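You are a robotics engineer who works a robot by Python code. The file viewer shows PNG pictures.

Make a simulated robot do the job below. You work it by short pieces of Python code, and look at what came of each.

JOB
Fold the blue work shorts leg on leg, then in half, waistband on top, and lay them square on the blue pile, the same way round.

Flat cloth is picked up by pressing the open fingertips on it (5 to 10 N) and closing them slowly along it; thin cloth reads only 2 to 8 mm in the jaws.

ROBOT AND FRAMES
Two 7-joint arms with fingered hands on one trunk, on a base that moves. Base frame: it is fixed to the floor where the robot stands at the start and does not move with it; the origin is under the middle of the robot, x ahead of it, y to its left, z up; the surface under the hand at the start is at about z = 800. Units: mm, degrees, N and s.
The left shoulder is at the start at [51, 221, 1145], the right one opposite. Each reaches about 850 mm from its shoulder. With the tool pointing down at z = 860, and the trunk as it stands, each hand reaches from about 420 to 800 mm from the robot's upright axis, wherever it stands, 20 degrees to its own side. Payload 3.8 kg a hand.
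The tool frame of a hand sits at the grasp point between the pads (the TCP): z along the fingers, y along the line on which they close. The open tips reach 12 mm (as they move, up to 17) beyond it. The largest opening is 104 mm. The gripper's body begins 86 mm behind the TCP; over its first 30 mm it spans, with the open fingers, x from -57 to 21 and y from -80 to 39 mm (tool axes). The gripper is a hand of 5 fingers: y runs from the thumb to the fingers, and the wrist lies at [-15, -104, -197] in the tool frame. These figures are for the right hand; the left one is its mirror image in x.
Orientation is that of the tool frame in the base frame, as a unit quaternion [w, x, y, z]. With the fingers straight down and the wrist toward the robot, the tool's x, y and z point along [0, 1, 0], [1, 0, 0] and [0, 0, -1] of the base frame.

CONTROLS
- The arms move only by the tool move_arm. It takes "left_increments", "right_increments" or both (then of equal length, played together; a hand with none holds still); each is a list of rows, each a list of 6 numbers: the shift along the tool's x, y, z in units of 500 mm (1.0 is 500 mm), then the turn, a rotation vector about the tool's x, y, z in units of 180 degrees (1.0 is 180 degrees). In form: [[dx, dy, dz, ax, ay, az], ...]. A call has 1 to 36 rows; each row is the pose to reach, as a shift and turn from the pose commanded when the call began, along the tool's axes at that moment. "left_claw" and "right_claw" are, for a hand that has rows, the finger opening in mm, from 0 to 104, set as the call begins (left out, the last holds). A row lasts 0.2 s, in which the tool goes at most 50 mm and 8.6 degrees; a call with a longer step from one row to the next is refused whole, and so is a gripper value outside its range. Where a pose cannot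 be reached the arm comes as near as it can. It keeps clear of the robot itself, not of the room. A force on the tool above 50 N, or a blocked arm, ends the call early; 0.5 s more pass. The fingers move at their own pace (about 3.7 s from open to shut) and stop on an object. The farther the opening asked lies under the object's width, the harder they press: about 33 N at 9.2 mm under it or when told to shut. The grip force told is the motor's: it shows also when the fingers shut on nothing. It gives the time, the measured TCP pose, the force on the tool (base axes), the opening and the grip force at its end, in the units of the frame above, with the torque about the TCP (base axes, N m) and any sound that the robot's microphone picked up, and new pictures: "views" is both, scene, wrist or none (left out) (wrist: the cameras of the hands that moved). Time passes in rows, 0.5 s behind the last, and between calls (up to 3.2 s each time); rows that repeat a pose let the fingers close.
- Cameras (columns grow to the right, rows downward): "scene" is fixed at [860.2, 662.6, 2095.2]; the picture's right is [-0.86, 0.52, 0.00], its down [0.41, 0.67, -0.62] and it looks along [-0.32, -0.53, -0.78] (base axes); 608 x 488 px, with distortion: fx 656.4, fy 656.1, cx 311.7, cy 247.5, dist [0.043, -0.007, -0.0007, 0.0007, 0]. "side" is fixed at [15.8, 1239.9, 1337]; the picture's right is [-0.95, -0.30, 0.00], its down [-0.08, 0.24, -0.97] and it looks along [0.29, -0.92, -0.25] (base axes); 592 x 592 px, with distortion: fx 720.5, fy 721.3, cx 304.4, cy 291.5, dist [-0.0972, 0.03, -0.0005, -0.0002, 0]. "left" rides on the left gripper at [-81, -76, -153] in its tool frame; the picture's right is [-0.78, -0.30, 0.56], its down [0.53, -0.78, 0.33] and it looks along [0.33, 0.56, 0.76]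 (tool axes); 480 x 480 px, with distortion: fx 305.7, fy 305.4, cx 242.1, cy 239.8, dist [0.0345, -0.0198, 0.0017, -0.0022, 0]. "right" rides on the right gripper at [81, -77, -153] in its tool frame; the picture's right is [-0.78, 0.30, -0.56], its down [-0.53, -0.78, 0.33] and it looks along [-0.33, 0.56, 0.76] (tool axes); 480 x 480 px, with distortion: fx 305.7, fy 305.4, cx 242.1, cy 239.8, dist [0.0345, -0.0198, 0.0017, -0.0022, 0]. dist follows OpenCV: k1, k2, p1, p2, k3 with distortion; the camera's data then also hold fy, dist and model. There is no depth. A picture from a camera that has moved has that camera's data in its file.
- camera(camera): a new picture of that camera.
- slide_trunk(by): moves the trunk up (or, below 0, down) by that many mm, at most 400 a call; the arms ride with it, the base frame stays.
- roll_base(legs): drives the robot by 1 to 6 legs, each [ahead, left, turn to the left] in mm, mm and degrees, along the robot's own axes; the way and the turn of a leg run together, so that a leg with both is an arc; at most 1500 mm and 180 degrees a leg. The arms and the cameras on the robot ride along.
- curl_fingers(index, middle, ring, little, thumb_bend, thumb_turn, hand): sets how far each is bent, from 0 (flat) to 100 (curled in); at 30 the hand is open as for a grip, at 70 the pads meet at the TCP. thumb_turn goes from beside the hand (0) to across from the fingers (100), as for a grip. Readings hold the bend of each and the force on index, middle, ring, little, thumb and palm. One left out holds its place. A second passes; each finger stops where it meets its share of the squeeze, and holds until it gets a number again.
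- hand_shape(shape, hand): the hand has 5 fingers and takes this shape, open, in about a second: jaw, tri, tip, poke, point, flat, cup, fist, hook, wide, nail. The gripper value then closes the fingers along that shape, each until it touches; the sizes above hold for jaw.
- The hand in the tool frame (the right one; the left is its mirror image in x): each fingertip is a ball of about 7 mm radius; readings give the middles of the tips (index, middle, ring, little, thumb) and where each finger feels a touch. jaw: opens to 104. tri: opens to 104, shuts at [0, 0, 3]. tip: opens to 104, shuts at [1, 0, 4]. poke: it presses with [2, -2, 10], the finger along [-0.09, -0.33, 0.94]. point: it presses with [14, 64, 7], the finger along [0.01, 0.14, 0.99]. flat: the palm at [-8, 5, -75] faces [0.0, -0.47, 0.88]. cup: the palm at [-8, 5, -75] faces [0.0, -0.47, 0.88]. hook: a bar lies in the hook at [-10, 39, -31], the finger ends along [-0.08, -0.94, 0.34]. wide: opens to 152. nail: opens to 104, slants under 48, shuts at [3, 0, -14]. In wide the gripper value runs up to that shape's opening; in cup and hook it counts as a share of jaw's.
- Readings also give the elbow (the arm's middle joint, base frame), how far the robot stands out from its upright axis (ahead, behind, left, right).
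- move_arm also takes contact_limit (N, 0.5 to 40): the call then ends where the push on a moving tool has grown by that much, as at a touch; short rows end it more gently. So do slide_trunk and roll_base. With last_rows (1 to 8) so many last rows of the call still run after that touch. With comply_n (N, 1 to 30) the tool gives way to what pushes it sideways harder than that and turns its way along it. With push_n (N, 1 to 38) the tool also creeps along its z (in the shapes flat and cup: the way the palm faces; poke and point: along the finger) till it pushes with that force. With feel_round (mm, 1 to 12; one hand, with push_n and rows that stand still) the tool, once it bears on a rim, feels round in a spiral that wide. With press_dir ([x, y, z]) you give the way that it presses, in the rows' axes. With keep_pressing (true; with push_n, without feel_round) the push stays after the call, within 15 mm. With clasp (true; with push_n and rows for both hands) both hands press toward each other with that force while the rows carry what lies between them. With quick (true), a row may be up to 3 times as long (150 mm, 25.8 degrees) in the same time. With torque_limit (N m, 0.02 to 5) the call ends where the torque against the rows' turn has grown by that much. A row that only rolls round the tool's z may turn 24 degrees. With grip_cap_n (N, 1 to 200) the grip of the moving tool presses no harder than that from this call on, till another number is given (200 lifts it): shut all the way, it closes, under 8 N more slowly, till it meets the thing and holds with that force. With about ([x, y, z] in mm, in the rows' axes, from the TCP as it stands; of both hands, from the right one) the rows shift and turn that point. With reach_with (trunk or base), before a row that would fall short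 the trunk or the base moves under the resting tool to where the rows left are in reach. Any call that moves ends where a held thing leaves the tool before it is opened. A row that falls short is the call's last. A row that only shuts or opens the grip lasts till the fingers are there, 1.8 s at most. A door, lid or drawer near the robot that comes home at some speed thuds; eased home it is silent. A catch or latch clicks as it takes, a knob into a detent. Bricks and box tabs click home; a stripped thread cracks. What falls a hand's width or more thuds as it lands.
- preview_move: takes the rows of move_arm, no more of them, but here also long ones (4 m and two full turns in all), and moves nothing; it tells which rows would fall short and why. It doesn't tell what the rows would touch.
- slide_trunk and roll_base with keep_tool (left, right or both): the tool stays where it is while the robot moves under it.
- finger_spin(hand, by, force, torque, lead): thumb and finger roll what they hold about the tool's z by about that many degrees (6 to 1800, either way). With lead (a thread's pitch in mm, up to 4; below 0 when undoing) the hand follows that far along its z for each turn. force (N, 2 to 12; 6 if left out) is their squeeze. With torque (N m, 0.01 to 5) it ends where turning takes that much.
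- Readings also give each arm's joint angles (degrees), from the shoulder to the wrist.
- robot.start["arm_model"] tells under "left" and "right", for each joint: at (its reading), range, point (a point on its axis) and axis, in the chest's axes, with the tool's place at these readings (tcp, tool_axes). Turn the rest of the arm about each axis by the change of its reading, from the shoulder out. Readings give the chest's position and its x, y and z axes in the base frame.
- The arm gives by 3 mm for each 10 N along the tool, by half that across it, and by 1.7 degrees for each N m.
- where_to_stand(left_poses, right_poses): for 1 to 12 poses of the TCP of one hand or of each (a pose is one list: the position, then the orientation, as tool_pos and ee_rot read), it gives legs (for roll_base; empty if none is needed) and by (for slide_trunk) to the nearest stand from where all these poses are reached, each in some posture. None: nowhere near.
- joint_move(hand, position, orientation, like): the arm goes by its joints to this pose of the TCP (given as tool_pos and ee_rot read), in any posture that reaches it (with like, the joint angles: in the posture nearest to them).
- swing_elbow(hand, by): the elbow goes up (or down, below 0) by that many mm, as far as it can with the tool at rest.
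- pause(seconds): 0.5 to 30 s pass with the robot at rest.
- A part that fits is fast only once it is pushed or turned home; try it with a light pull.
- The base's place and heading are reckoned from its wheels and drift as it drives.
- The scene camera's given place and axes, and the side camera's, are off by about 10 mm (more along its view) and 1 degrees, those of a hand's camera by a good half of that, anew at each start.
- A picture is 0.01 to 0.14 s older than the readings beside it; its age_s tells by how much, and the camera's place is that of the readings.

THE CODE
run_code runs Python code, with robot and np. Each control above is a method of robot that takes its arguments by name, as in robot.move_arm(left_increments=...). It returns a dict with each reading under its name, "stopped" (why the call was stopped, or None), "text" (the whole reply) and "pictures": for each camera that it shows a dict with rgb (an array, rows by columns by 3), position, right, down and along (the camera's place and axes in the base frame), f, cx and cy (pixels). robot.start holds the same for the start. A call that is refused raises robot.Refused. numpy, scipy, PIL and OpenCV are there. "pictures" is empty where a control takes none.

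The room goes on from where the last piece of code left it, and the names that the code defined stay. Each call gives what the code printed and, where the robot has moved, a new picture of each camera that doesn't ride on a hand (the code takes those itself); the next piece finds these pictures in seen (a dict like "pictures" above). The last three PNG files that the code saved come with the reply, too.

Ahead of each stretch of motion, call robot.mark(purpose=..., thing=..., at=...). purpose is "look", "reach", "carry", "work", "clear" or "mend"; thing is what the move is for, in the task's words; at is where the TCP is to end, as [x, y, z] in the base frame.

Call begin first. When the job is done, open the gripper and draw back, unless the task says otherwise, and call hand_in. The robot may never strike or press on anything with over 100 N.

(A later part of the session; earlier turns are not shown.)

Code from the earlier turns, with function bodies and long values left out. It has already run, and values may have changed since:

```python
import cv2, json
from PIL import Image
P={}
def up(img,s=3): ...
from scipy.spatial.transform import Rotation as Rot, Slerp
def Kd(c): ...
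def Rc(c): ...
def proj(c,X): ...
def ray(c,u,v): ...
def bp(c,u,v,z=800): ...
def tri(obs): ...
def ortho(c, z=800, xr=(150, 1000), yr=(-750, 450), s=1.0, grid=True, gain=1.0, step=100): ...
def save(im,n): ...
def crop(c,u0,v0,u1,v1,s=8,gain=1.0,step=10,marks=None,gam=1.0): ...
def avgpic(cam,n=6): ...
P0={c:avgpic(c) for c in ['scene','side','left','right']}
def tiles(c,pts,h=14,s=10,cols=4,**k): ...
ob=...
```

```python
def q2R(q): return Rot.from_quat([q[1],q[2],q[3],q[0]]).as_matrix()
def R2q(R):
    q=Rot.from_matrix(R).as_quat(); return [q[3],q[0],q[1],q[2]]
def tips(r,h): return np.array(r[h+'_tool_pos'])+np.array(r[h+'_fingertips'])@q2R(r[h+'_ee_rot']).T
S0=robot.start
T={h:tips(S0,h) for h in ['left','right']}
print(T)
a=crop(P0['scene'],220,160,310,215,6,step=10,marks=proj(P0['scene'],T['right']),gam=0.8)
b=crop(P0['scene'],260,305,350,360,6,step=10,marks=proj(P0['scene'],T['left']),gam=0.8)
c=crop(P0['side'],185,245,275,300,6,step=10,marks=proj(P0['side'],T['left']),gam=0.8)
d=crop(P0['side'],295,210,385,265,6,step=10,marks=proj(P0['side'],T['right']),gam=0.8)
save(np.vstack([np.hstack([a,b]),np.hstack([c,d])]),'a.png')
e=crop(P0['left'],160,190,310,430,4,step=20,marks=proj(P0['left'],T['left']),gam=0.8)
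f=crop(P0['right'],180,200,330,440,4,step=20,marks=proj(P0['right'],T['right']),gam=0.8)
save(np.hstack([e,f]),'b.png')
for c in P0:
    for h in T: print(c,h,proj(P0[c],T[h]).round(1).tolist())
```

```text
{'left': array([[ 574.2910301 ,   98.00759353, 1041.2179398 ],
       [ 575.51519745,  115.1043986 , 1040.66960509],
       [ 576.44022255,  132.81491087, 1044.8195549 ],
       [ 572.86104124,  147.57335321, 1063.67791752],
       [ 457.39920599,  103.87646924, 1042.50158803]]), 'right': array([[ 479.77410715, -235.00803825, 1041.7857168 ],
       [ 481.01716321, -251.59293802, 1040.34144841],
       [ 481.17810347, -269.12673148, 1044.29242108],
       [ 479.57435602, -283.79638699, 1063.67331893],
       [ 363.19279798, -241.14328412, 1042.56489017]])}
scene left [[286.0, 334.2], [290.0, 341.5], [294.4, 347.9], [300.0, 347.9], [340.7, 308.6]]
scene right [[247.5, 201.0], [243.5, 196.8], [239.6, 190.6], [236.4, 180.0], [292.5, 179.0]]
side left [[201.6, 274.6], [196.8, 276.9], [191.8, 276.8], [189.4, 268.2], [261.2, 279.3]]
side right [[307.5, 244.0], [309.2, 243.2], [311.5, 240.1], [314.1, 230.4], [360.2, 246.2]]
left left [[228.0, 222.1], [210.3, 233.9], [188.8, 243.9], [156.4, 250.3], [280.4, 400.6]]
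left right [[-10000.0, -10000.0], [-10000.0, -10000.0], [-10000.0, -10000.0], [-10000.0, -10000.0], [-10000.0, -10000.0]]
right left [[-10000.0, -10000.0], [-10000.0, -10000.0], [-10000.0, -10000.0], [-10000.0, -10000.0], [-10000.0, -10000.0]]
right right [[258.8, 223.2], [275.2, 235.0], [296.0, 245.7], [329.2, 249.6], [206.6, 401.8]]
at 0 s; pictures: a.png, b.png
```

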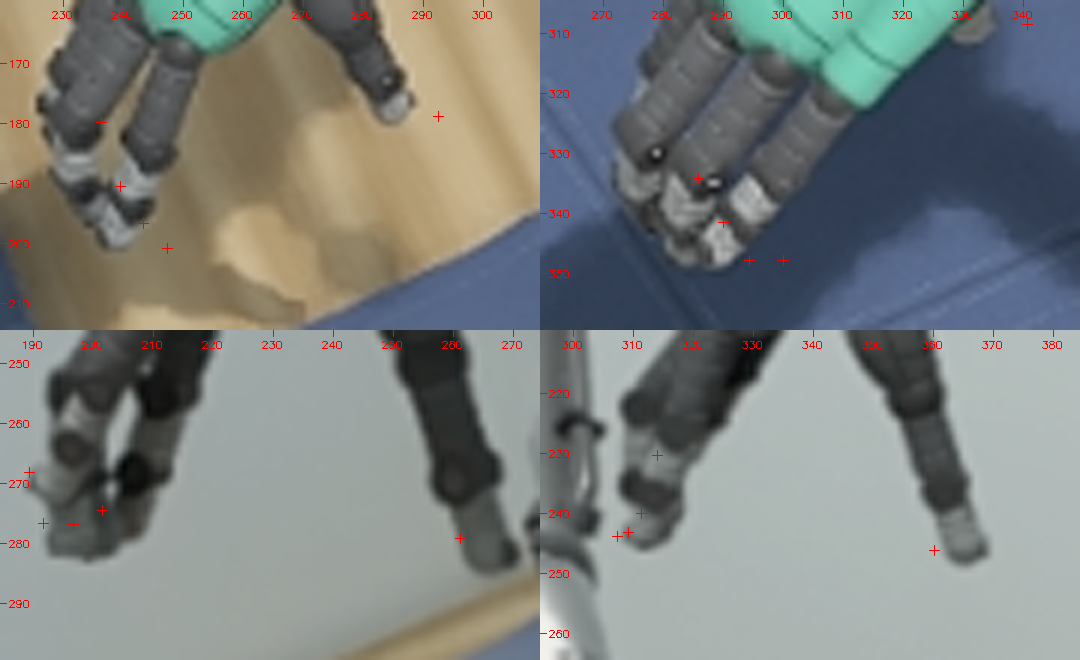

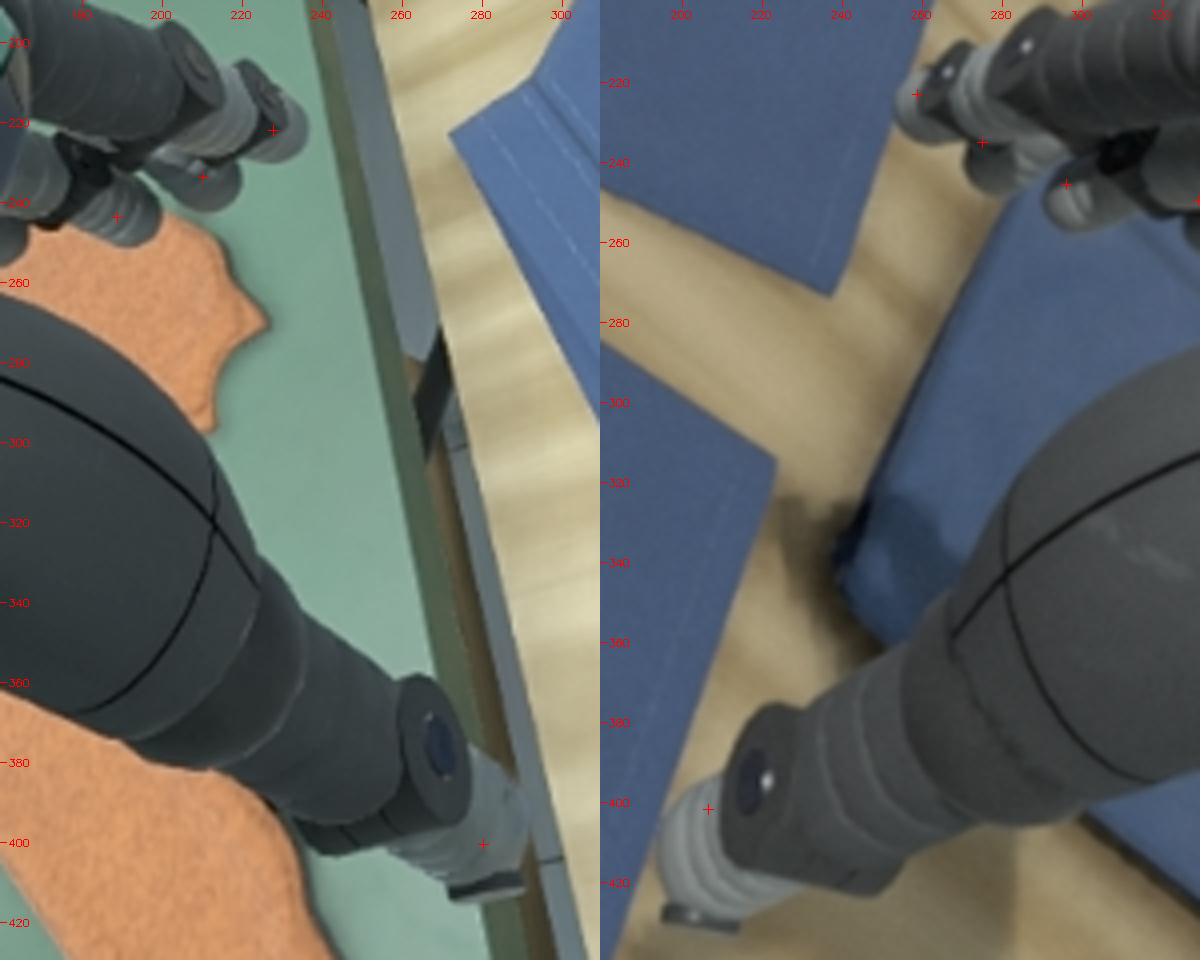

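```python
from scipy.optimize import least_squares
ob={'scene':dict(wf=(225.7,437),wn=(380,347),cr=(242.3,296.7),hif=(194,249.6),hin=(218.7,238.7),hon=(311.3,195),hof=(90,297),jn=(293.2,368.3),wf2=(217,421.5),notch=(130,353),tnl=(447.5,370.5),gn=(386,389.7),gf=(130.5,484.5),pnr=(198,151.3),pfl=(119,254),sockA=(369.3,417.3),sockB=(390.7,427.3),sockC=(267.3,453.3),sockD=(289,462.3),
   Rth=(284.6,177.5),Rix=(239,198.3),Lth=(331.3,307.8),Llit=(289.8,346),Lring=(284,345.5)),
'left':dict(wf=(272,223),wf2=(293,209.5),jn=(377,315),notch=(406,70.5),gf=(225.6,140.5),sockB=(229.3,476),sockA=(249.3,441.8),sockD=(213.3,297),sockC=(227,270.3)),
'right':dict(cr=(116.5,228.5),hif=(237.5,273.5),hin=(223.7,314.3),hof=(277,160),wf2=(16.5,16),notch=(195,105),pnr=(363,448)),
'side':dict(wn=(333.8,420),cr=(277,357),hon=(433.3,340),hof=(190,317),jn=(241.5,397),pfl=(238.5,314.5),gn=(281,422.5),gf=(42.3,368.3),tnl=(375.5,463.5),sockA=(235.5,423.5),sockB=(240,436.5),sockC=(131,398),sockD=(133.5,409),Lth=(266.2,281),Rth=(365.3,245),Lix=(206.3,276),Rix=(312,242.3))}
known=dict(Rth=T['right'][4],Rix=T['right'][0],Lth=T['left'][4],Lix=T['left'][0],Llit=T['left'][3],Lring=T['left'][2])
tipobs={'left':[(T['left'][0],(228.3,222)),(T['left'][1],(212,234.5)),(T['left'][2],(191.5,243))],'right':[(T['right'][0],(261.5,227)),(T['right'][1],(278.5,240)),(T['right'][2],(299,249))]}
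names=sorted({n for c in ob for n in ob[c]})
cams=['scene','side','left','right']
def adj(c,p):
    d=dict(c); R=Rot.from_rotvec(p[3:6]).as_matrix()
    d['position']=c['position']+p[:3]
    for k in ['right','down','along']: d[k]=R@c[k]
    return d
X0=np.array([tri([(P0[c],*ob[c][n]) for c in cams if n in ob[c]])[0] if sum(n in ob[c] for c in cams)>1 else known[n] for n in names])
def res(x):
    r=[];X=x[25:].reshape(-1,3);zt=x[24]
    for i,c in enumerate(cams):
        p=x[6*i:6*i+6];cc=adj(P0[c],p)
        sp,sr=(10,1.0) if i<2 else (5,0.6)
        r+=list(p[:3]/sp)+list(np.degrees(p[3:])/sr)
        for n,uv in ob[c].items():
            sg=1.8 if n in('wn','hon','hof','wf2','notch','pnr') else 0.8
            r+=list((proj(cc,X[names.index(n)])[0]-uv)/sg)
        for Xt,uv in tipobs.get(c,[]): r+=list((proj(cc,Xt)[0]-uv)/3.)
    for n in known: r+=list((X[names.index(n)]-known[n])/3.)
    for n,dz in dict(tnl=0,hif=3,hin=3,cr=4,jn=5).items(): r.append((X[names.index(n),2]-zt-dz)/2)
    r.append((X[names.index('gn'),2]-X[names.index('gf'),2])/1)
    r.append((zt-800)/5)
    return np.array(r)
sol=least_squares(res,np.r_[np.zeros(24),800,X0.ravel()],loss='soft_l1',x_scale=np.r_[np.tile([1,1,1,.002,.002,.002],4),1,np.ones(X0.size)])
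x=sol.x; print(sol.cost,'table z',x[24])
CAL={c:x[6*i:6*i+6] for i,c in enumerate(cams)}
for c in cams: print(c,CAL[c][:3].round(1),np.degrees(CAL[c][3:]).round(2))
X=dict(zip(names,x[25:].reshape(-1,3)))
for n in names: print(n,X[n].round(0),[(c,(proj(adj(P0[c],CAL[c]),X[n])[0]-ob[c][n]).round(1).tolist()) for c in cams if n in ob[c]])
# hand camera corrections in the tool frame
HC={}
for h in ['left','right']:
    R=q2R(S0[h+'_ee_rot']); HC[h]=(R.T@CAL[h][:3],R.T@CAL[h][3:])
def fix(name,c,r=None):
    if name in('scene','side'): return adj(c,CAL[name])
    # tool rotation from the camera's told axes
    R0=q2R(S0[name+'_ee_rot']); R=Rc(c).T@Rc(P0[name])@R0
    return adj(c,np.r_[R@HC[name][0],R@HC[name][1]])
save(ortho(fix('scene',P0['scene']),z=804,xr=(50,950),yr=(-800,300),gain=1.2),'o1.png')
```

```text
9.058245464625653 table z 799.6021378746999
scene [-2.   4.2  4.5] [0.61 0.71 0.21]
side [ 11.7 -12.    4.3] [ 0.41 -0.22  0.02]
left [-1.9 -0.3  1.7] [ 0.15 -0.25  0.07]
right [ 4.7  2.6 -2.3] [-0.31  0.4  -0.1 ]
Lix [ 574.   98. 1040.] [('side', [-0.1, -0.1])]
Llit [ 573.  148. 1064.] [('scene', [0.0, -0.0])]
Lring [ 577.  132. 1045.] [('scene', [0.1, 0.1])]
Lth [ 457.  104. 1041.] [('scene', [-0.1, 0.0]), ('side', [0.1, -0.2])]
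Rix [ 480. -236. 1043.] [('scene', [0.2, -0.1]), ('side', [-0.2, 0.2])]
Rth [ 364. -241. 1043.] [('scene', [0.2, -0.1]), ('side', [-0.1, 0.1])]
cr [ 533. -155.  803.] [('scene', [-0.2, 0.1]), ('side', [1.0, 0.1]), ('right', [0.0, -0.3])]
gf [917. 141. 841.] [('scene', [0.1, -0.0]), ('side', [-0.0, 0.2]), ('left', [0.0, -0.1])]
gn [390. 228. 841.] [('scene', [0.1, -0.1]), ('side', [-0.1, -0.1])]
hif [ 572. -341.  803.] [('scene', [-0.1, 0.4]), ('right', [0.0, 0.2])]
hin [ 503. -343.  803.] [('scene', [-0.0, 0.0]), ('right', [-0.0, 0.0])]
hof [ 837. -331.  813.] [('scene', [0.7, -1.8]), ('side', [-2.2, 1.0]), ('right', [0.2, -0.0])]
hon [ 225. -350.  809.] [('scene', [0.0, -0.0]), ('side', [-0.0, 0.0])]
jn [525.  69. 804.] [('scene', [-0.9, 0.4]), ('side', [0.1, -0.5]), ('left', [0.0, 0.4])]
notch [ 815. -145.  806.] [('scene', [0.2, 0.0]), ('left', [-0.4, -0.6]), ('right', [-0.5, 0.5])]
pfl [ 737. -420.  806.] [('scene', [-0.0, 0.0]), ('side', [0.0, -0.0])]
pnr [ 420. -639.  823.] [('scene', [-0.0, -0.0]), ('right', [-0.0, -0.0])]
sockA [455. 262. 845.] [('scene', [0.6, -0.3]), ('side', [0.0, 0.1]), ('left', [-0.0, -0.3])]
sockB [431. 301. 844.] [('scene', [-0.1, 0.1]), ('side', [-0.1, -0.0]), ('left', [0.1, 0.1])]
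sockC [668. 222. 845.] [('scene', [0.0, 0.0]), ('side', [0.1, 0.1]), ('left', [-0.1, -0.1])]
sockD [642. 259. 844.] [('scene', [-0.4, 0.4]), ('side', [0.1, -0.3]), ('left', [0.1, 0.3])]
tnl [231. 243. 800.] [('scene', [0.2, -0.5]), ('side', [-0.3, 0.2])]
wf [719. 137. 809.] [('scene', [-0.0, -0.0]), ('left', [-0.0, 0.0])]
wf2 [719.  98. 811.] [('scene', [0.3, -0.4]), ('left', [-1.6, -0.5]), ('right', [-0.1, 0.9])]
wn [330. 124. 807.] [('scene', [-0.1, 0.2]), ('side', [0.1, -0.1])]
at 0 s; pictures: o1.png
```

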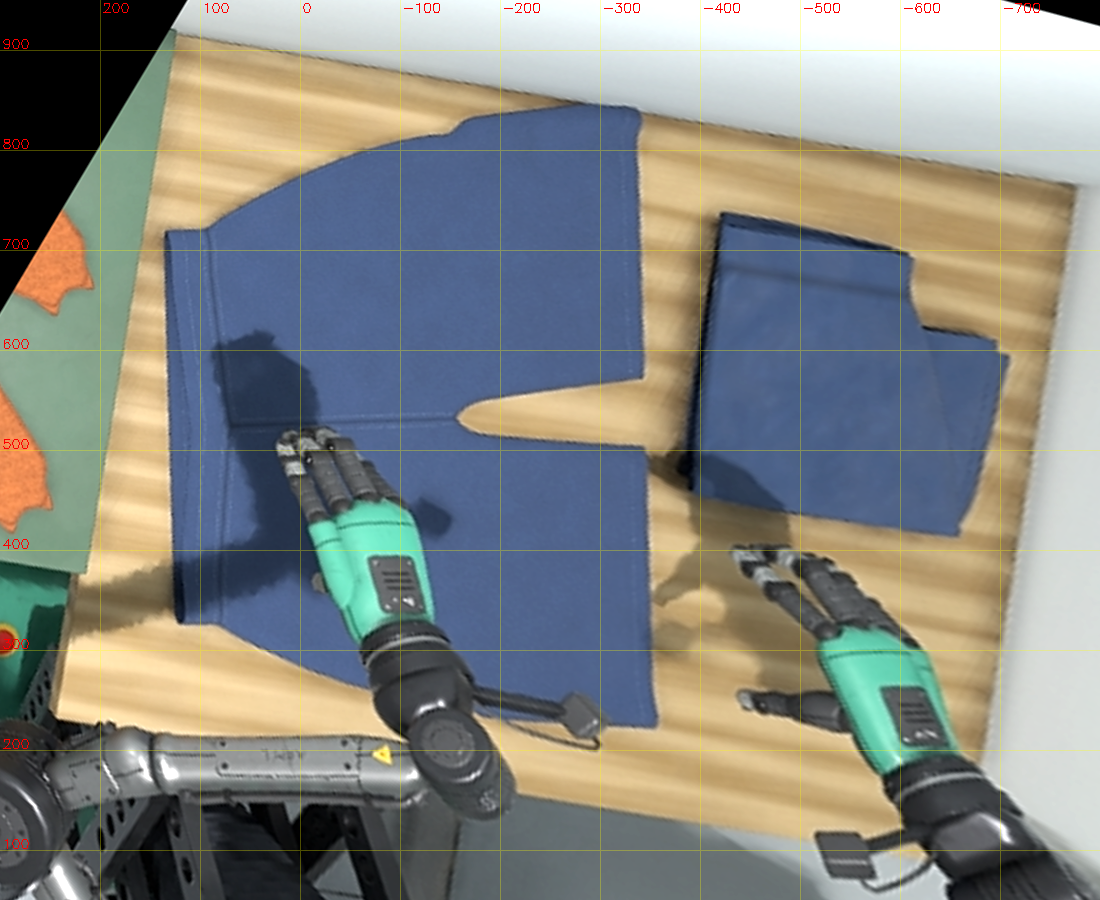

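```python
RD=np.array([[0,1,0],[1,0,0],[0,0,-1.]]).T
def ori(yaw=0,pitch=0,roll=0):
    # pitch>0: tips point ahead (along tool y); roll about the closing line
    return Rot.from_euler('z',yaw,degrees=True).as_matrix()@Rot.from_euler('y',-pitch,degrees=True).as_matrix()@Rot.from_euler('x',roll,degrees=True).as_matrix()@RD
def pose(p,R): return [float(v) for v in p]+[float(v) for v in R2q(R)]
print(ori(0,30)[:,2])
def wts(L=None,R=None):
    kw={}
    if L: kw['left_poses']=[pose(p,o) for p,o in L]
    if R: kw['right_poses']=[pose(p,o) for p,o in R]
    r=robot.where_to_stand(**kw); return r['text']
for x in [740,770,800,825]:
    for pt in [0,15,30]:
        print(x,pt,wts([((705,105,808),ori(0,0))],[((x,-280,808),ori(0,pt))]))
print(wts([((345,95,815),ori(0,45))],[((250,-300,815),ori(0,45))]))
print(wts([((345,95,815),ori(0,0))],[((250,-300,815),ori(0,0))]))
print(wts([((705,105,808),ori(0,0)),((345,95,815),ori(0,30))],[((770,-280,808),ori(0,10)),((250,-300,815),ori(0,30))]))
```

```text
[ 0.5        0.        -0.8660254]
740 0 legs: [[75.0, 0.0, 0.0]]
by: -100.0
740 15 legs: []
by: -200.0
740 30 legs: []
by: -200.0
770 0 legs: [[75.0, -75.0, 0.0]]
by: -100.0
770 15 legs: []
by: -200.0
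770 30 legs: []
by: -200.0
800 0 legs: [[75.0, -75.0, 0.0], [0.0, 0.0, 15.0]]
by: -100.0
800 15 legs: [[75.0, 0.0, 0.0]]
by: -100.0
800 30 legs: []
by: -200.0
825 0 legs: [[75.0, -75.0, 0.0], [0.0, 0.0, 15.0]]
by: -100.0
825 15 legs: [[75.0, -75.0, 0.0], [0.0, 0.0, 15.0]]
by: -100.0
825 30 legs: [[75.0, 0.0, 0.0]]
by: -100.0
legs: []
by: 0.0
legs: []
by: 100.0
legs: None
by: None
at 0 s; pictures: scene, side
```

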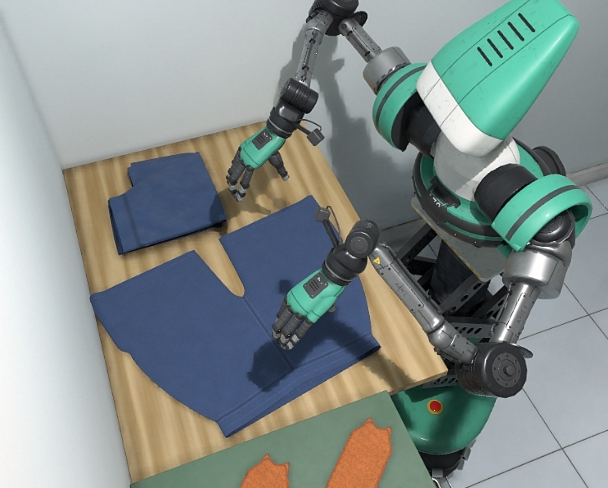

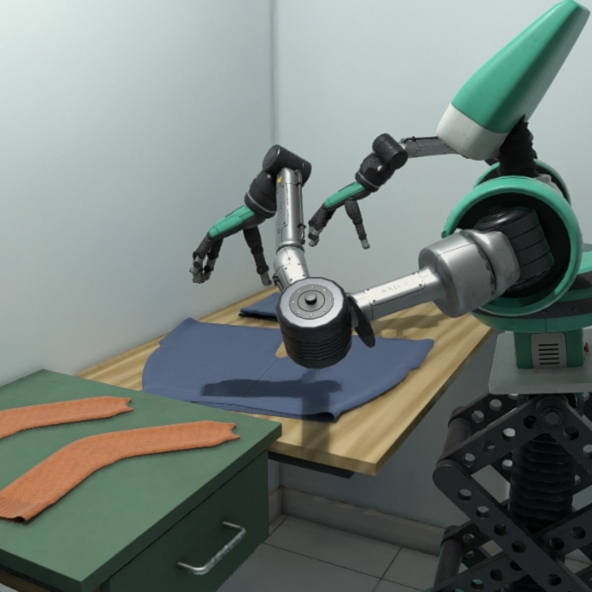

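```python
SC=fix('scene',P0['scene']); SD=fix('side',P0['side'])
save(crop(SD,400,230,592,592,3,step=20,gam=0.7),'a.png')
save(crop(SC,350,100,608,488,3,step=20,gam=0.7),'b.png')
AM=S0['arm_model']
def fk(h,q):
    m=AM[h]; R=np.eye(3); t=np.zeros(3); pts=[]; axs=[]
    for i in range(7):
        a=np.array(m['axis'][i]);a=a/np.linalg.norm(a);p=np.array(m['point'][i])
        pts.append(R@p+t); axs.append(R@a)
        Ri=Rot.from_rotvec(a*np.radians(q[i]-m['at'][i])).as_matrix()
        t=R@(p-Ri@p)+t; R=R@Ri
    return R@np.array(m['tcp'])+t, R@np.array(m['tool_axes']).T, np.array(pts), np.array(axs)
def chest(r): return np.array(r['chest position']),np.array(r['chest axes']).T
cp,cR=chest(S0)
for h in ['left','right']:
    p,R,pts,ax=fk(h,S0[h+'_joint angles']); print(cp+cR@p,(cR@R).round(2),(cp+pts@cR.T).round(0))
    sh=pts[1];wr=pts[5]
    best=max((np.linalg.norm(fk(h,[0,0,0,e,0,0,0])[2][5]-fk(h,[0,0,0,e,0,0,0])[2][1]),e) for e in range(2,60,2)); print(best)
```

```text
[ 515.11877571  104.13005517 1045.10129453] [[ 0.  1. -0.]
 [ 1. -0. -0.]
 [-0. -0. -1.]] [[  51.  152. 1145.]
 [  51.  221. 1145.]
 [ 117.  270. 1115.]
 [ 291.  367. 1060.]
 [ 349.  293. 1116.]
 [ 411.  120. 1242.]
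 [ 444.  120. 1198.]]
(np.float64(622.8180874121391), 10)
[ 421.47924163 -240.49224286 1045.39451193] [[-0.    1.   -0.  ]
 [ 1.    0.    0.01]
 [ 0.01 -0.   -1.  ]] [[  51. -152. 1145.]
 [  51. -221. 1145.]
 [  54. -305. 1172.]
 [  90. -495. 1243.]
 [ 177. -431. 1251.]
 [ 318. -258. 1243.]
 [ 351. -257. 1199.]]
(np.float64(622.8181293505337), 10)
at 0 s; pictures: a.png, b.png
```

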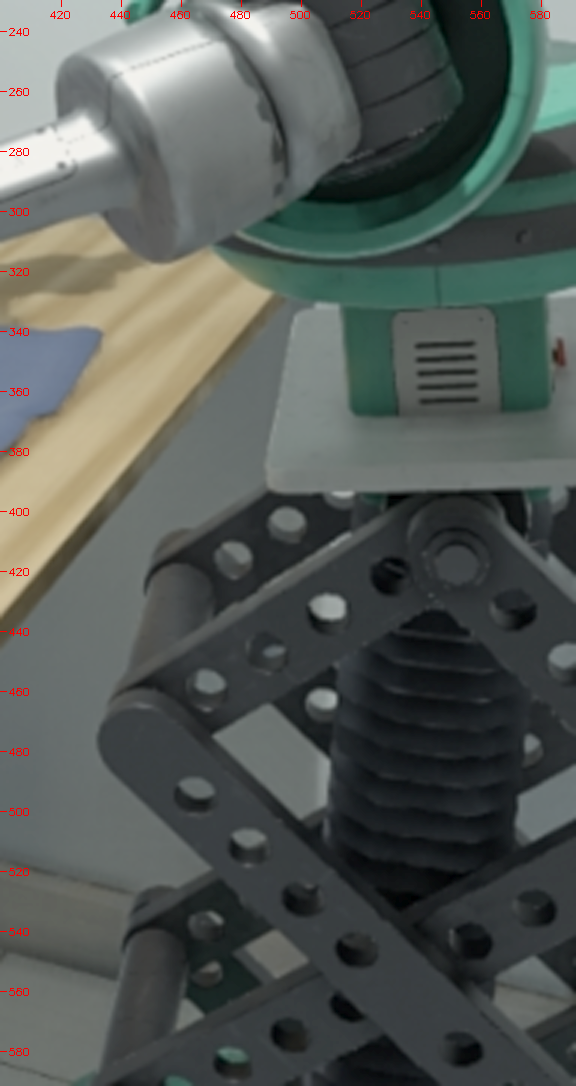

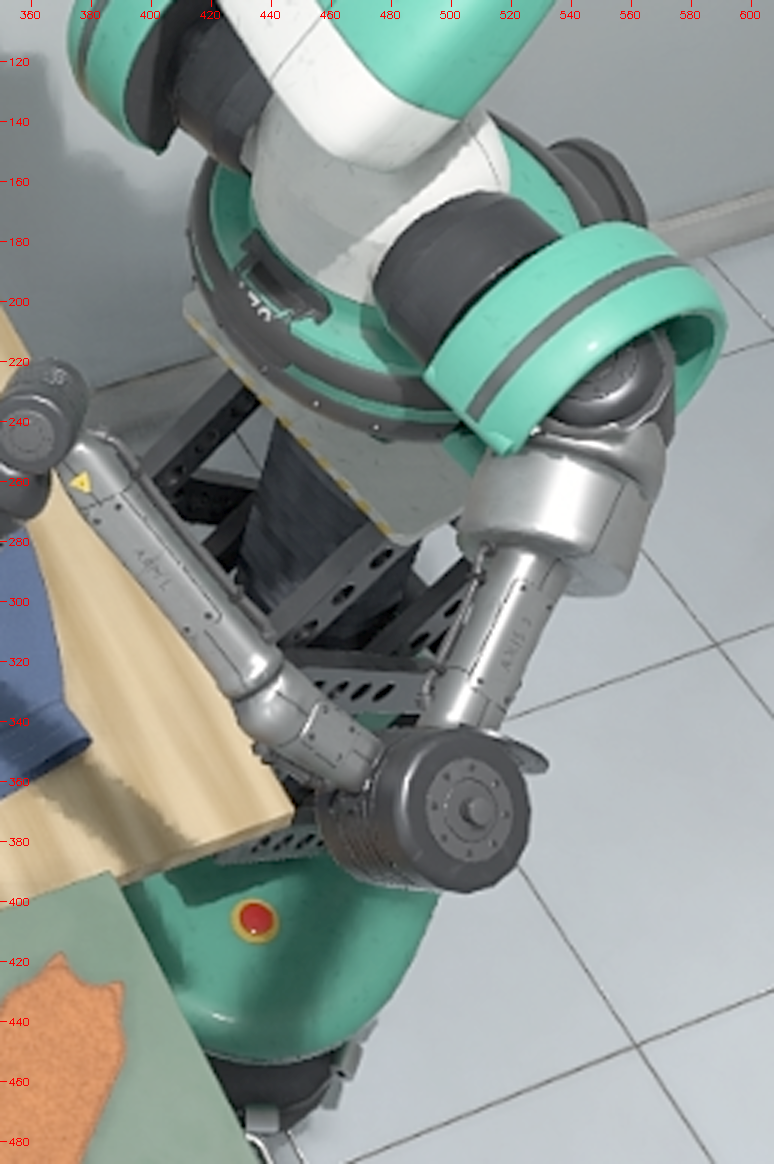

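```python
print('plate L',tri([(SC,481,281),(SD,488.5,389)]))
print('plate R',tri([(SC,411,203),(SD,498,333.5)]))
# ring front: side silhouette point, at y=0
def aty(c,u,v,y):
    r=ray(c,u,v); return c['position']+r*(y-c['position'][1])/r[1]
for uv in [(471,311),(500,328),(546,331),(432,476),(448,420),(440,545)]:
    print(uv,[aty(SD,*uv,y).round(0) for y in (-120,0,120)])
for uv in [(413,185),(424,212),(445,231),(480,245)]:
    print(uv,[bp(SC,*uv,z).round(0) for z in (980,1020)])
print('table edge',[bp(SC,*uv,800).round(0) for uv in [(447.5,370.5),(358,218),(304,124),(63,169)]])
print('table underside',aty(SD,375,475.5,243))
```

```text
plate L (array([ 73.93718906, 137.37449329, 899.21236335]), [array([ 0.3, -0.4]), array([-0.6,  0.5])])
plate R (array([  74.51763973, -127.46221586,  907.55889111]), [array([ 0.3, -0.5]), array([-0.6,  0.5])])
(471, 311) [array([ 126., -120.,  951.]), array([118.,   0., 986.]), array([ 109.,  120., 1021.])]
(500, 328) [array([  70., -120.,  922.]), array([ 66.,   0., 959.]), array([ 63., 120., 997.])]
(546, 331) [array([ -14., -120.,  924.]), array([-11.,   0., 961.]), array([ -7., 120., 998.])]
(432, 476) [array([ 185., -120.,  590.]), array([171.,   0., 657.]), array([157., 120., 724.])]
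(448, 420) [array([ 159., -120.,  720.]), array([147.,   0., 775.]), array([136., 120., 831.])]
(440, 545) [array([ 160., -120.,  428.]), array([148.,   0., 509.]), array([136., 120., 590.])]
(413, 185) [array([  86., -122.,  980.]), array([ 113.,  -94., 1020.])]
(424, 212) [array([114., -41., 980.]), array([ 141.,  -16., 1020.])]
(445, 231) [array([108.,  28., 980.]), array([ 135.,   50., 1020.])]
(480, 245) [array([ 67.,  98., 980.]), array([  95.,  118., 1020.])]
table edge [array([232., 244., 800.]), array([ 157., -225.,  800.]), array([  93., -612.,  800.]), array([ 761., -781.,  800.])]
table underside [230.67038432 243.         779.08926909]
at 0 s; pictures: none, as the robot has not moved
```

```python
ST={'r':S0}
CMD={h:(np.array(S0[h+'_tool_pos'],float),q2R(S0[h+'_ee_rot'])) for h in ['left','right']}
def cur(h): r=ST['r']; return np.array(r[h+'_tool_pos'],float),q2R(r[h+'_ee_rot'])
def rows_from(h,poses,base=None):
    p0,R0=base if base is not None else CMD[h]
    return [[float(v) for v in np.r_[R0.T@(np.asarray(p,float)-p0)/500, Rot.from_matrix(R0.T@R).as_rotvec()/np.pi]] for p,R in poses]
def prev(h,poses):
    return robot.preview_move(**{h+'_increments':rows_from(h,poses)})['text']
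for x in [700,720,740,760,780]:
    print('R',x,prev('right',[((600,-300,900),ori(0,0)),((x,-305,808),ori(0,0))]))
for x in [705,725]:
    print('L',x,prev('left',[((650,105,900),ori(0,0)),((x,105,808),ori(0,0))]))
print('R',prev('right',[((700,-300,900),ori(-9,35)),((806,-305,812),ori(-9,35))]))
```

```text
R 700 right hand would fall short: row 2 (row 2: joint 1, 2 at its end (1 is at the shoulder); short by 20.0 mm and 0.0 degrees; another posture of the arm reaches the last pose; with reach_with the robot looks for a place from which the rows are in reach)
right fingertips at the last pose, as now bent (base frame): [[758.0, -299.0, 805.0], [759.0, -316.0, 804.0], [759.0, -333.0, 808.0], [757.0, -348.0, 827.0], [641.0, -305.0, 806.0]]
R 720 right hand would fall short: row 2 (row 2: joint 1, 2 at its end (1 is at the shoulder); short by 38.0 mm and 0.0 degrees; another posture of the arm reaches the last pose; with reach_with the robot looks for a place from which the rows are in reach)
right fingertips at the last pose, as now bent (base frame): [[778.0, -299.0, 805.0], [779.0, -316.0, 804.0], [779.0, -333.0, 808.0], [777.0, -348.0, 827.0], [661.0, -305.0, 806.0]]
R 740 right hand would fall short: row 2 (row 2: joint 1, 2 at its end (1 is at the shoulder); short by 55.0 mm and 0.0 degrees; another posture of the arm reaches the last pose; with reach_with the robot looks for a place from which the rows are in reach)
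right fingertips at the last pose, as now bent (base frame): [[798.0, -299.0, 805.0], [799.0, -316.0, 804.0], [799.0, -333.0, 808.0], [797.0, -348.0, 827.0], [681.0, -305.0, 806.0]]
R 760 right hand would fall short: row 2 (row 2: joint 1, 2 at its end (1 is at the shoulder); short by 73.0 mm and 0.0 degrees; the last pose is in reach with the trunk moved by -100.0 mm; with reach_with the robot looks for a place from which the rows are in reach)
right fingertips at the last pose, as now bent (base frame): [[818.0, -299.0, 805.0], [819.0, -316.0, 804.0], [819.0, -333.0, 808.0], [817.0, -348.0, 827.0], [701.0, -305.0, 806.0]]
R 780 right hand would fall short: row 2 (row 2: joint 1, 2 at its end (1 is at the shoulder); short by 90.0 mm and 0.0 degrees; the last pose is in reach with the trunk moved by -150.0 mm; with reach_with the robot looks for a place from which the rows are in reach)
right fingertips at the last pose, as now bent (base frame): [[838.0, -299.0, 805.0], [839.0, -316.0, 804.0], [839.0, -333.0, 808.0], [837.0, -348.0, 827.0], [721.0, -305.0, 806.0]]
L 705 every row is in reach
left fingertips at the last pose, as now bent (base frame): [[763.0, 99.0, 805.0], [764.0, 116.0, 804.0], [765.0, 133.0, 808.0], [762.0, 148.0, 827.0], [646.0, 105.0, 806.0]]
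L 725 every row is in reach
left fingertips at the last pose, as now bent (base frame): [[783.0, 99.0, 805.0], [784.0, 116.0, 804.0], [785.0, 133.0, 808.0], [782.0, 148.0, 827.0], [666.0, 105.0, 806.0]]
R right hand would fall short: row 2 (row 2: joint 1, 2 at its end (1 is at the shoulder); short by 92.0 mm and 0.0 degrees; another posture of the arm reaches the last pose; with reach_with the robot looks for a place from which the rows are in reach)
right fingertips at the last pose, as now bent (base frame): [[855.0, -306.0, 843.0], [854.0, -323.0, 843.0], [849.0, -340.0, 846.0], [834.0, -353.0, 861.0], [759.0, -297.0, 777.0]]
at 0 s; pictures: scene, side
```

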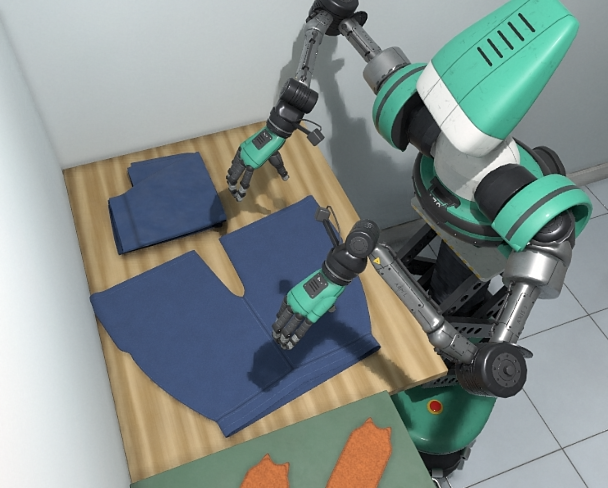

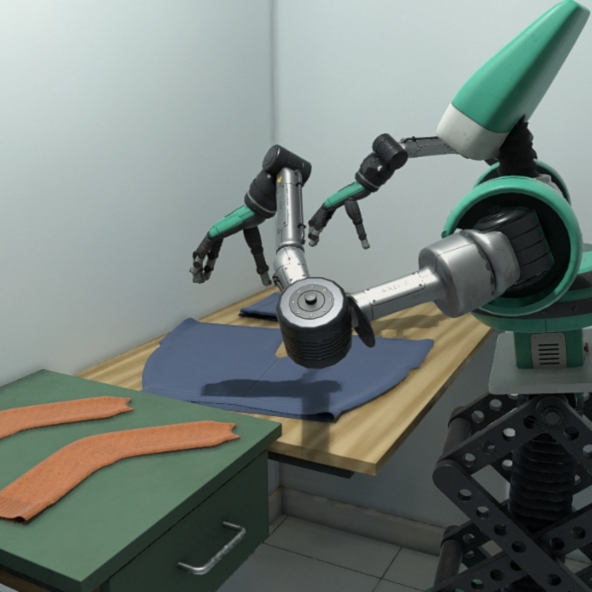

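```python
def ik(h,p,R,q0,ch=None,elz=None,w=1e-3):
    cp,cR=ch if ch is not None else chest(ST['r'])
    pl=cR.T@(np.asarray(p,float)-cp); Rl=cR.T@R
    lo,hi=np.array(AM[h]['range']).T
    q0=np.clip(np.array(q0,float),lo+1.1,hi-1.1)
    def f(q):
        pp,RR,pts,_=fk(h,q)
        r=np.r_[pp-pl,200*Rot.from_matrix(RR@Rl.T).as_rotvec(),w*10*(q-q0)]
        if elz is not None: r=np.r_[r,0.05*((cp+cR@pts[3])[2]-elz)]
        return r
    s=least_squares(f,q0,bounds=(lo+1,hi-1))
    pp,RR,pts,_=fk(h,s.x)
    return s.x,np.linalg.norm(f(s.x)[:6]),cp+cR@pts[3],cp+cR@pts[5]
def chest_at(dx=0,dy=0,hd=0,dz=0,pitch=8.2,fw=0):
    Rz=Rot.from_euler('z',hd,degrees=True).as_matrix()
    return np.array([dx,dy,0])+Rz@np.array([11.6+fw,0,1150.4+dz]),Rz@Rot.from_euler('y',pitch,degrees=True).as_matrix()
for elz in [1050,1100,1150]:
    q,e,el,wr=ik('right',(720,-300,980),ori(-5,25),[74,34,-46,80,46,-60,54],elz=elz); print(q.round(0),round(e,1),el.round(0),wr.round(0))
    q,e,el,wr=ik('right',(720,-300,980),ori(-5,25),[74,34,-46,80,-134,60,-126],elz=elz); print(' alt',q.round(0),round(e,1),el.round(0),wr.round(0))
for elz in [1050,1100,1150]:
    q,e,el,wr=ik('left',(690,105,980),ori(0,0),S0['left_joint angles'],elz=elz); print(q.round(0),round(e,1),el.round(0),wr.round(0))
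```

```text
[ 67.  48. -49.  85.  31. -52.  41.] 0.0 [ 243. -422. 1050.] [ 541. -299. 1115.]
 alt [  67.   48.  -49.   85. -149.   52. -139.] 0.0 [ 243. -422. 1050.] [ 541. -299. 1115.]
[ 82.  53. -73.  85.  36. -46.  53.] 0.0 [ 243. -438. 1099.] [ 541. -299. 1115.]
 alt [  82.   53.  -73.   85. -144.   46. -127.] 0.0 [ 243. -438. 1099.] [ 541. -299. 1115.]
[100.  54. -98.  85.  39. -40.  64.] 0.0 [ 246. -441. 1148.] [ 541. -299. 1115.]
 alt [ 100.   54.  -98.   85. -141.   40. -116.] 0.0 [ 246. -441. 1148.] [ 541. -299. 1115.]
[ 75.  14. -42.  69.  29. -85.  31.] 0.0 [ 324.  274. 1051.] [ 586.  120. 1177.]
[ 86.  23. -64.  69.  47. -77.  41.] 0.0 [ 327.  309. 1099.] [ 586.  120. 1177.]
[ 98.  26. -85.  69.  62. -69.  47.] 0.0 [ 327.  322. 1149.] [ 586.  120. 1177.]
at 0 s; pictures: none, as the robot has not moved
```

```python
def show(r,hs=('left','right')):
    print('t',r['time_s'],'stopped',r['stopped'])
    for h in hs:
        R=q2R(r[h+'_ee_rot'])
        print(h,r[h+'_tool_pos'],'z',R[:,2].round(2),'y',R[:,1].round(2),'F',r[h+'_wrist_force'],'w',r[h+'_grip_width'],'gf',r[h+'_grip_force'],'ff',r[h+'_finger forces'],'q',r[h+'_joint angles'],'el',r[h+'_elbow'])
    print('base',r['robot x, y, heading'],'chest',r['chest position'],r['chest axes'][0],'trunk',r['trunk travel left (down, up)'])
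def sync(r,hs=('left','right')):
    ST['r']=r
    for h in hs: CMD[h]=(np.array(r[h+'_tool_pos'],float),q2R(r[h+'_ee_rot']))
qg,e,el,wr=ik('right',(680,-300,1030),ori(-6,30),[80,52,-70,85,36,-46,52],elz=1110)
q0=np.array(S0['right_joint angles'])
for s in np.linspace(0,1,6):
    p,R,pts,_=fk('right',q0+(qg-q0)*s); print((cp+cR@p).round(0),(cp+cR@pts[3]).round(0))
print(qg.round(0))
robot.mark(purpose='reach',thing='far hem corner of the blue work shorts',at=[680,-300,900])
r=robot.joint_move(hand='right',position=[680,-300,1030],orientation=R2q(ori(-6,30)),like=[float(v) for v in qg]); sync(r); show(r)
r=robot.slide_trunk(by=-120); sync(r); show(r); print(r['text'])
```

```text
[ 421. -240. 1045.] [  90. -495. 1243.]
[ 477. -309. 1059.] [  72. -509. 1196.]
[ 524. -354. 1050.] [  81. -513. 1148.]
[ 573. -362. 1031.] [ 113. -506. 1113.]
[ 627. -339. 1020.] [ 160. -490. 1098.]
[ 680. -300. 1030.] [ 211. -465. 1110.]
[ 82.  62. -70. 100.  31. -51.  59.]
t 2.9 stopped None
left [516.2, 104.4, 1044.7] z [-0. -0. -1.] y [ 1. -0.  0.] F [0.0, -0.1, 0.0] w 103.6 gf 0.2 ff [0.1, 0.0, 0.0, 0.0, 0.0, 0.0] q [74.0, 33.8, -45.8, 114.4, 45.8, -106.6, 53.9] el [292.4, 366.0, 1059.2]
right [681.0, -300.2, 1030.1] z [ 0.5  -0.05 -0.87] y [ 0.86 -0.09  0.5 ] F [0.4, 0.2, -0.3] w 104.0 gf 0.0 ff [0.0, 0.0, 0.0, 0.0, 0.0, 0.0] q [79.7, 61.1, -66.2, 99.6, 31.1, -51.9, 57.2] el [210.9, -463.9, 1103.9]
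base [-2.2, -2.1, 0.2] chest [11.8, -0.1, 1150.0] [0.9896, 0.0, -0.1437] trunk [-223.0, 233.0]
t 4.9 stopped None
left [515.0, 104.3, 927.0] z [ 0. -0. -1.] y [ 1. -0.  0.] F [-0.1, 0.1, 0.0] w 103.6 gf 0.1 ff [0.1, 0.0, 0.0, 0.0, 0.1, 0.1] q [82.9, 33.4, -41.1, 123.5, 47.9, -115.2, 57.5] el [339.0, 365.8, 915.9]
right [679.2, -299.8, 912.5] z [ 0.5  -0.05 -0.86] y [ 0.86 -0.09  0.5 ] F [0.4, 0.0, -0.3] w 104.0 gf 0.1 ff [0.0, 0.1, 0.0, 0.1, 0.1, 0.0] q [59.4, 54.5, -25.7, 111.8, 27.2, -65.5, 41.6] el [238.1, -451.1, 886.9]
base [-2.2, -2.1, 0.2] chest [61.5, 0.1, 1018.5] [0.9484, -0.0001, -0.3171] trunk [-103.0, 353.0]
time_s: 4.9
left_tool_pos: [515.0, 104.3, 927.0]
left_ee_rot: [0.002, 0.708, 0.706, 0.0]
left_wrist_force: [-0.1, 0.1, 0.0]
left_ft_torque: [0.0, -0.02, 0.0]
left_grip_width: 103.6
left_grip_force: 0.1
left_shape: jaw
left_bend: [30.0, 30.0, 30.0, 30.0, 30.0, 97.0]
left_finger forces: [0.1, 0.0, 0.0, 0.0, 0.1, 0.1]
left_fingertips: [[-6.3, 58.4, 3.5], [10.8, 59.6, 4.0], [28.5, 60.5, -0.2], [43.2, 56.9, -19.1], [-0.6, -58.5, 2.2]]
left_joint angles: [82.9, 33.4, -41.1, 123.5, 47.9, -115.2, 57.5]
left_elbow: [339.0, 365.8, 915.9]
right_tool_pos: [679.2, -299.8, 912.5]
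right_ee_rot: [0.194, 0.717, 0.647, 0.173]
right_wrist_force: [0.4, 0.0, -0.3]
right_ft_torque: [0.0, 0.01, -0.01]
right_grip_width: 104.0
right_grip_force: 0.1
right_shape: jaw
right_bend: [30.0, 30.0, 30.0, 30.0, 30.0, 97.0]
right_finger forces: [0.0, 0.1, 0.0, 0.1, 0.1, 0.0]
right_fingertips: [[5.7, 57.8, 3.3], [-10.9, 59.0, 4.6], [-28.4, 59.1, 0.5], [-42.9, 57.4, -19.0], [-0.1, -58.8, 2.8]]
right_joint angles: [59.4, 54.5, -25.7, 111.8, 27.2, -65.5, 41.6]
right_elbow: [238.1, -451.1, 886.9]
trunk travel left (down, up): [-103.0, 353.0]
robot x, y, heading: [-2.2, -2.1, 0.2]
stands out: [740.0, 330.0, 440.0, 530.0]
chest position: [61.5, 0.1, 1018.5]
chest axes: [[0.9484, -0.0001, -0.3171], [0.0, 1.0, -0.0001], [0.3171, 0.0001, 0.9484]]
at 5 s; pictures: scene, side
```

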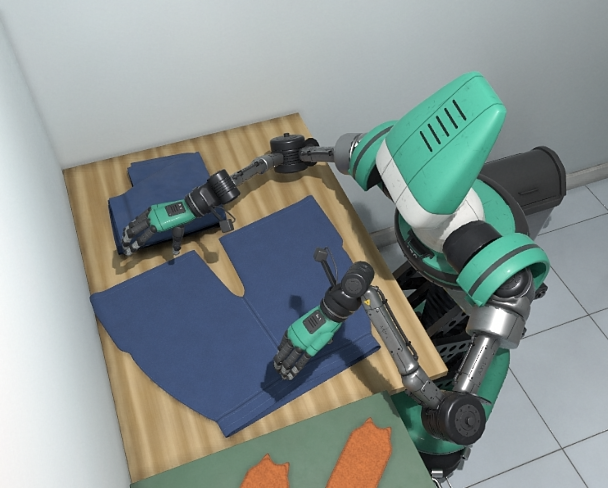

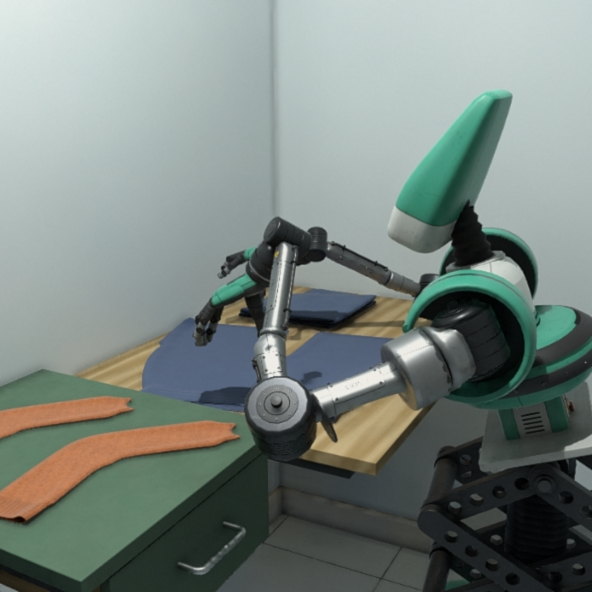

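```python
def cam(n,k=3): return fix(n,avgpic(n,k))
cr=cam('right'); cl=cam('left')
save(np.hstack([up(cl['rgb'],1.4),up(cr['rgb'],1.4)]),'a.png')
save(ortho(cr,z=805,xr=(620,900),yr=(-420,-80),s=3,gain=1.4,step=50),'b.png')
save(ortho(cl,z=805,xr=(560,840),yr=(-80,260),s=3,gain=1.2,step=50),'c.png')
rr=ST['r']
for elz in [980,1020,1060]:
    q,e,el,wr=ik('right',(730,-303,885),ori(-6,35),rr['right_joint angles'],elz=elz); print('R',q.round(0),round(e,1),el.round(0),wr.round(0))
    q,e,el,wr=ik('left',(690,105,880),ori(0,0),rr['left_joint angles'],elz=elz); print('L',q.round(0),round(e,1),el.round(0),wr.round(0))
```

```text
R [ 95.  64. -77. 102.  22. -47.  69.] 0.0 [ 251. -471.  978.] [ 531. -297.  987.]
L [100.  30. -66.  84.  52. -84.  48.] 0.0 [365. 344. 979.] [ 586.  120. 1077.]
R [ 114.   64. -100.  102.   22.  -44.   79.] 0.0 [ 253. -471. 1017.] [ 531. -297.  987.]
L [110.  33. -81.  84.  62. -77.  52.] 0.0 [ 361.  354. 1019.] [ 586.  120. 1077.]
R [ 132.   61. -122.  102.   21.  -41.   89.] 0.0 [ 256. -464. 1056.] [ 531. -297.  987.]
L [121.  33. -95.  84.  70. -70.  55.] 0.0 [ 355.  355. 1058.] [ 586.  120. 1077.]
at 5 s; pictures: a.png, b.png, c.png
```

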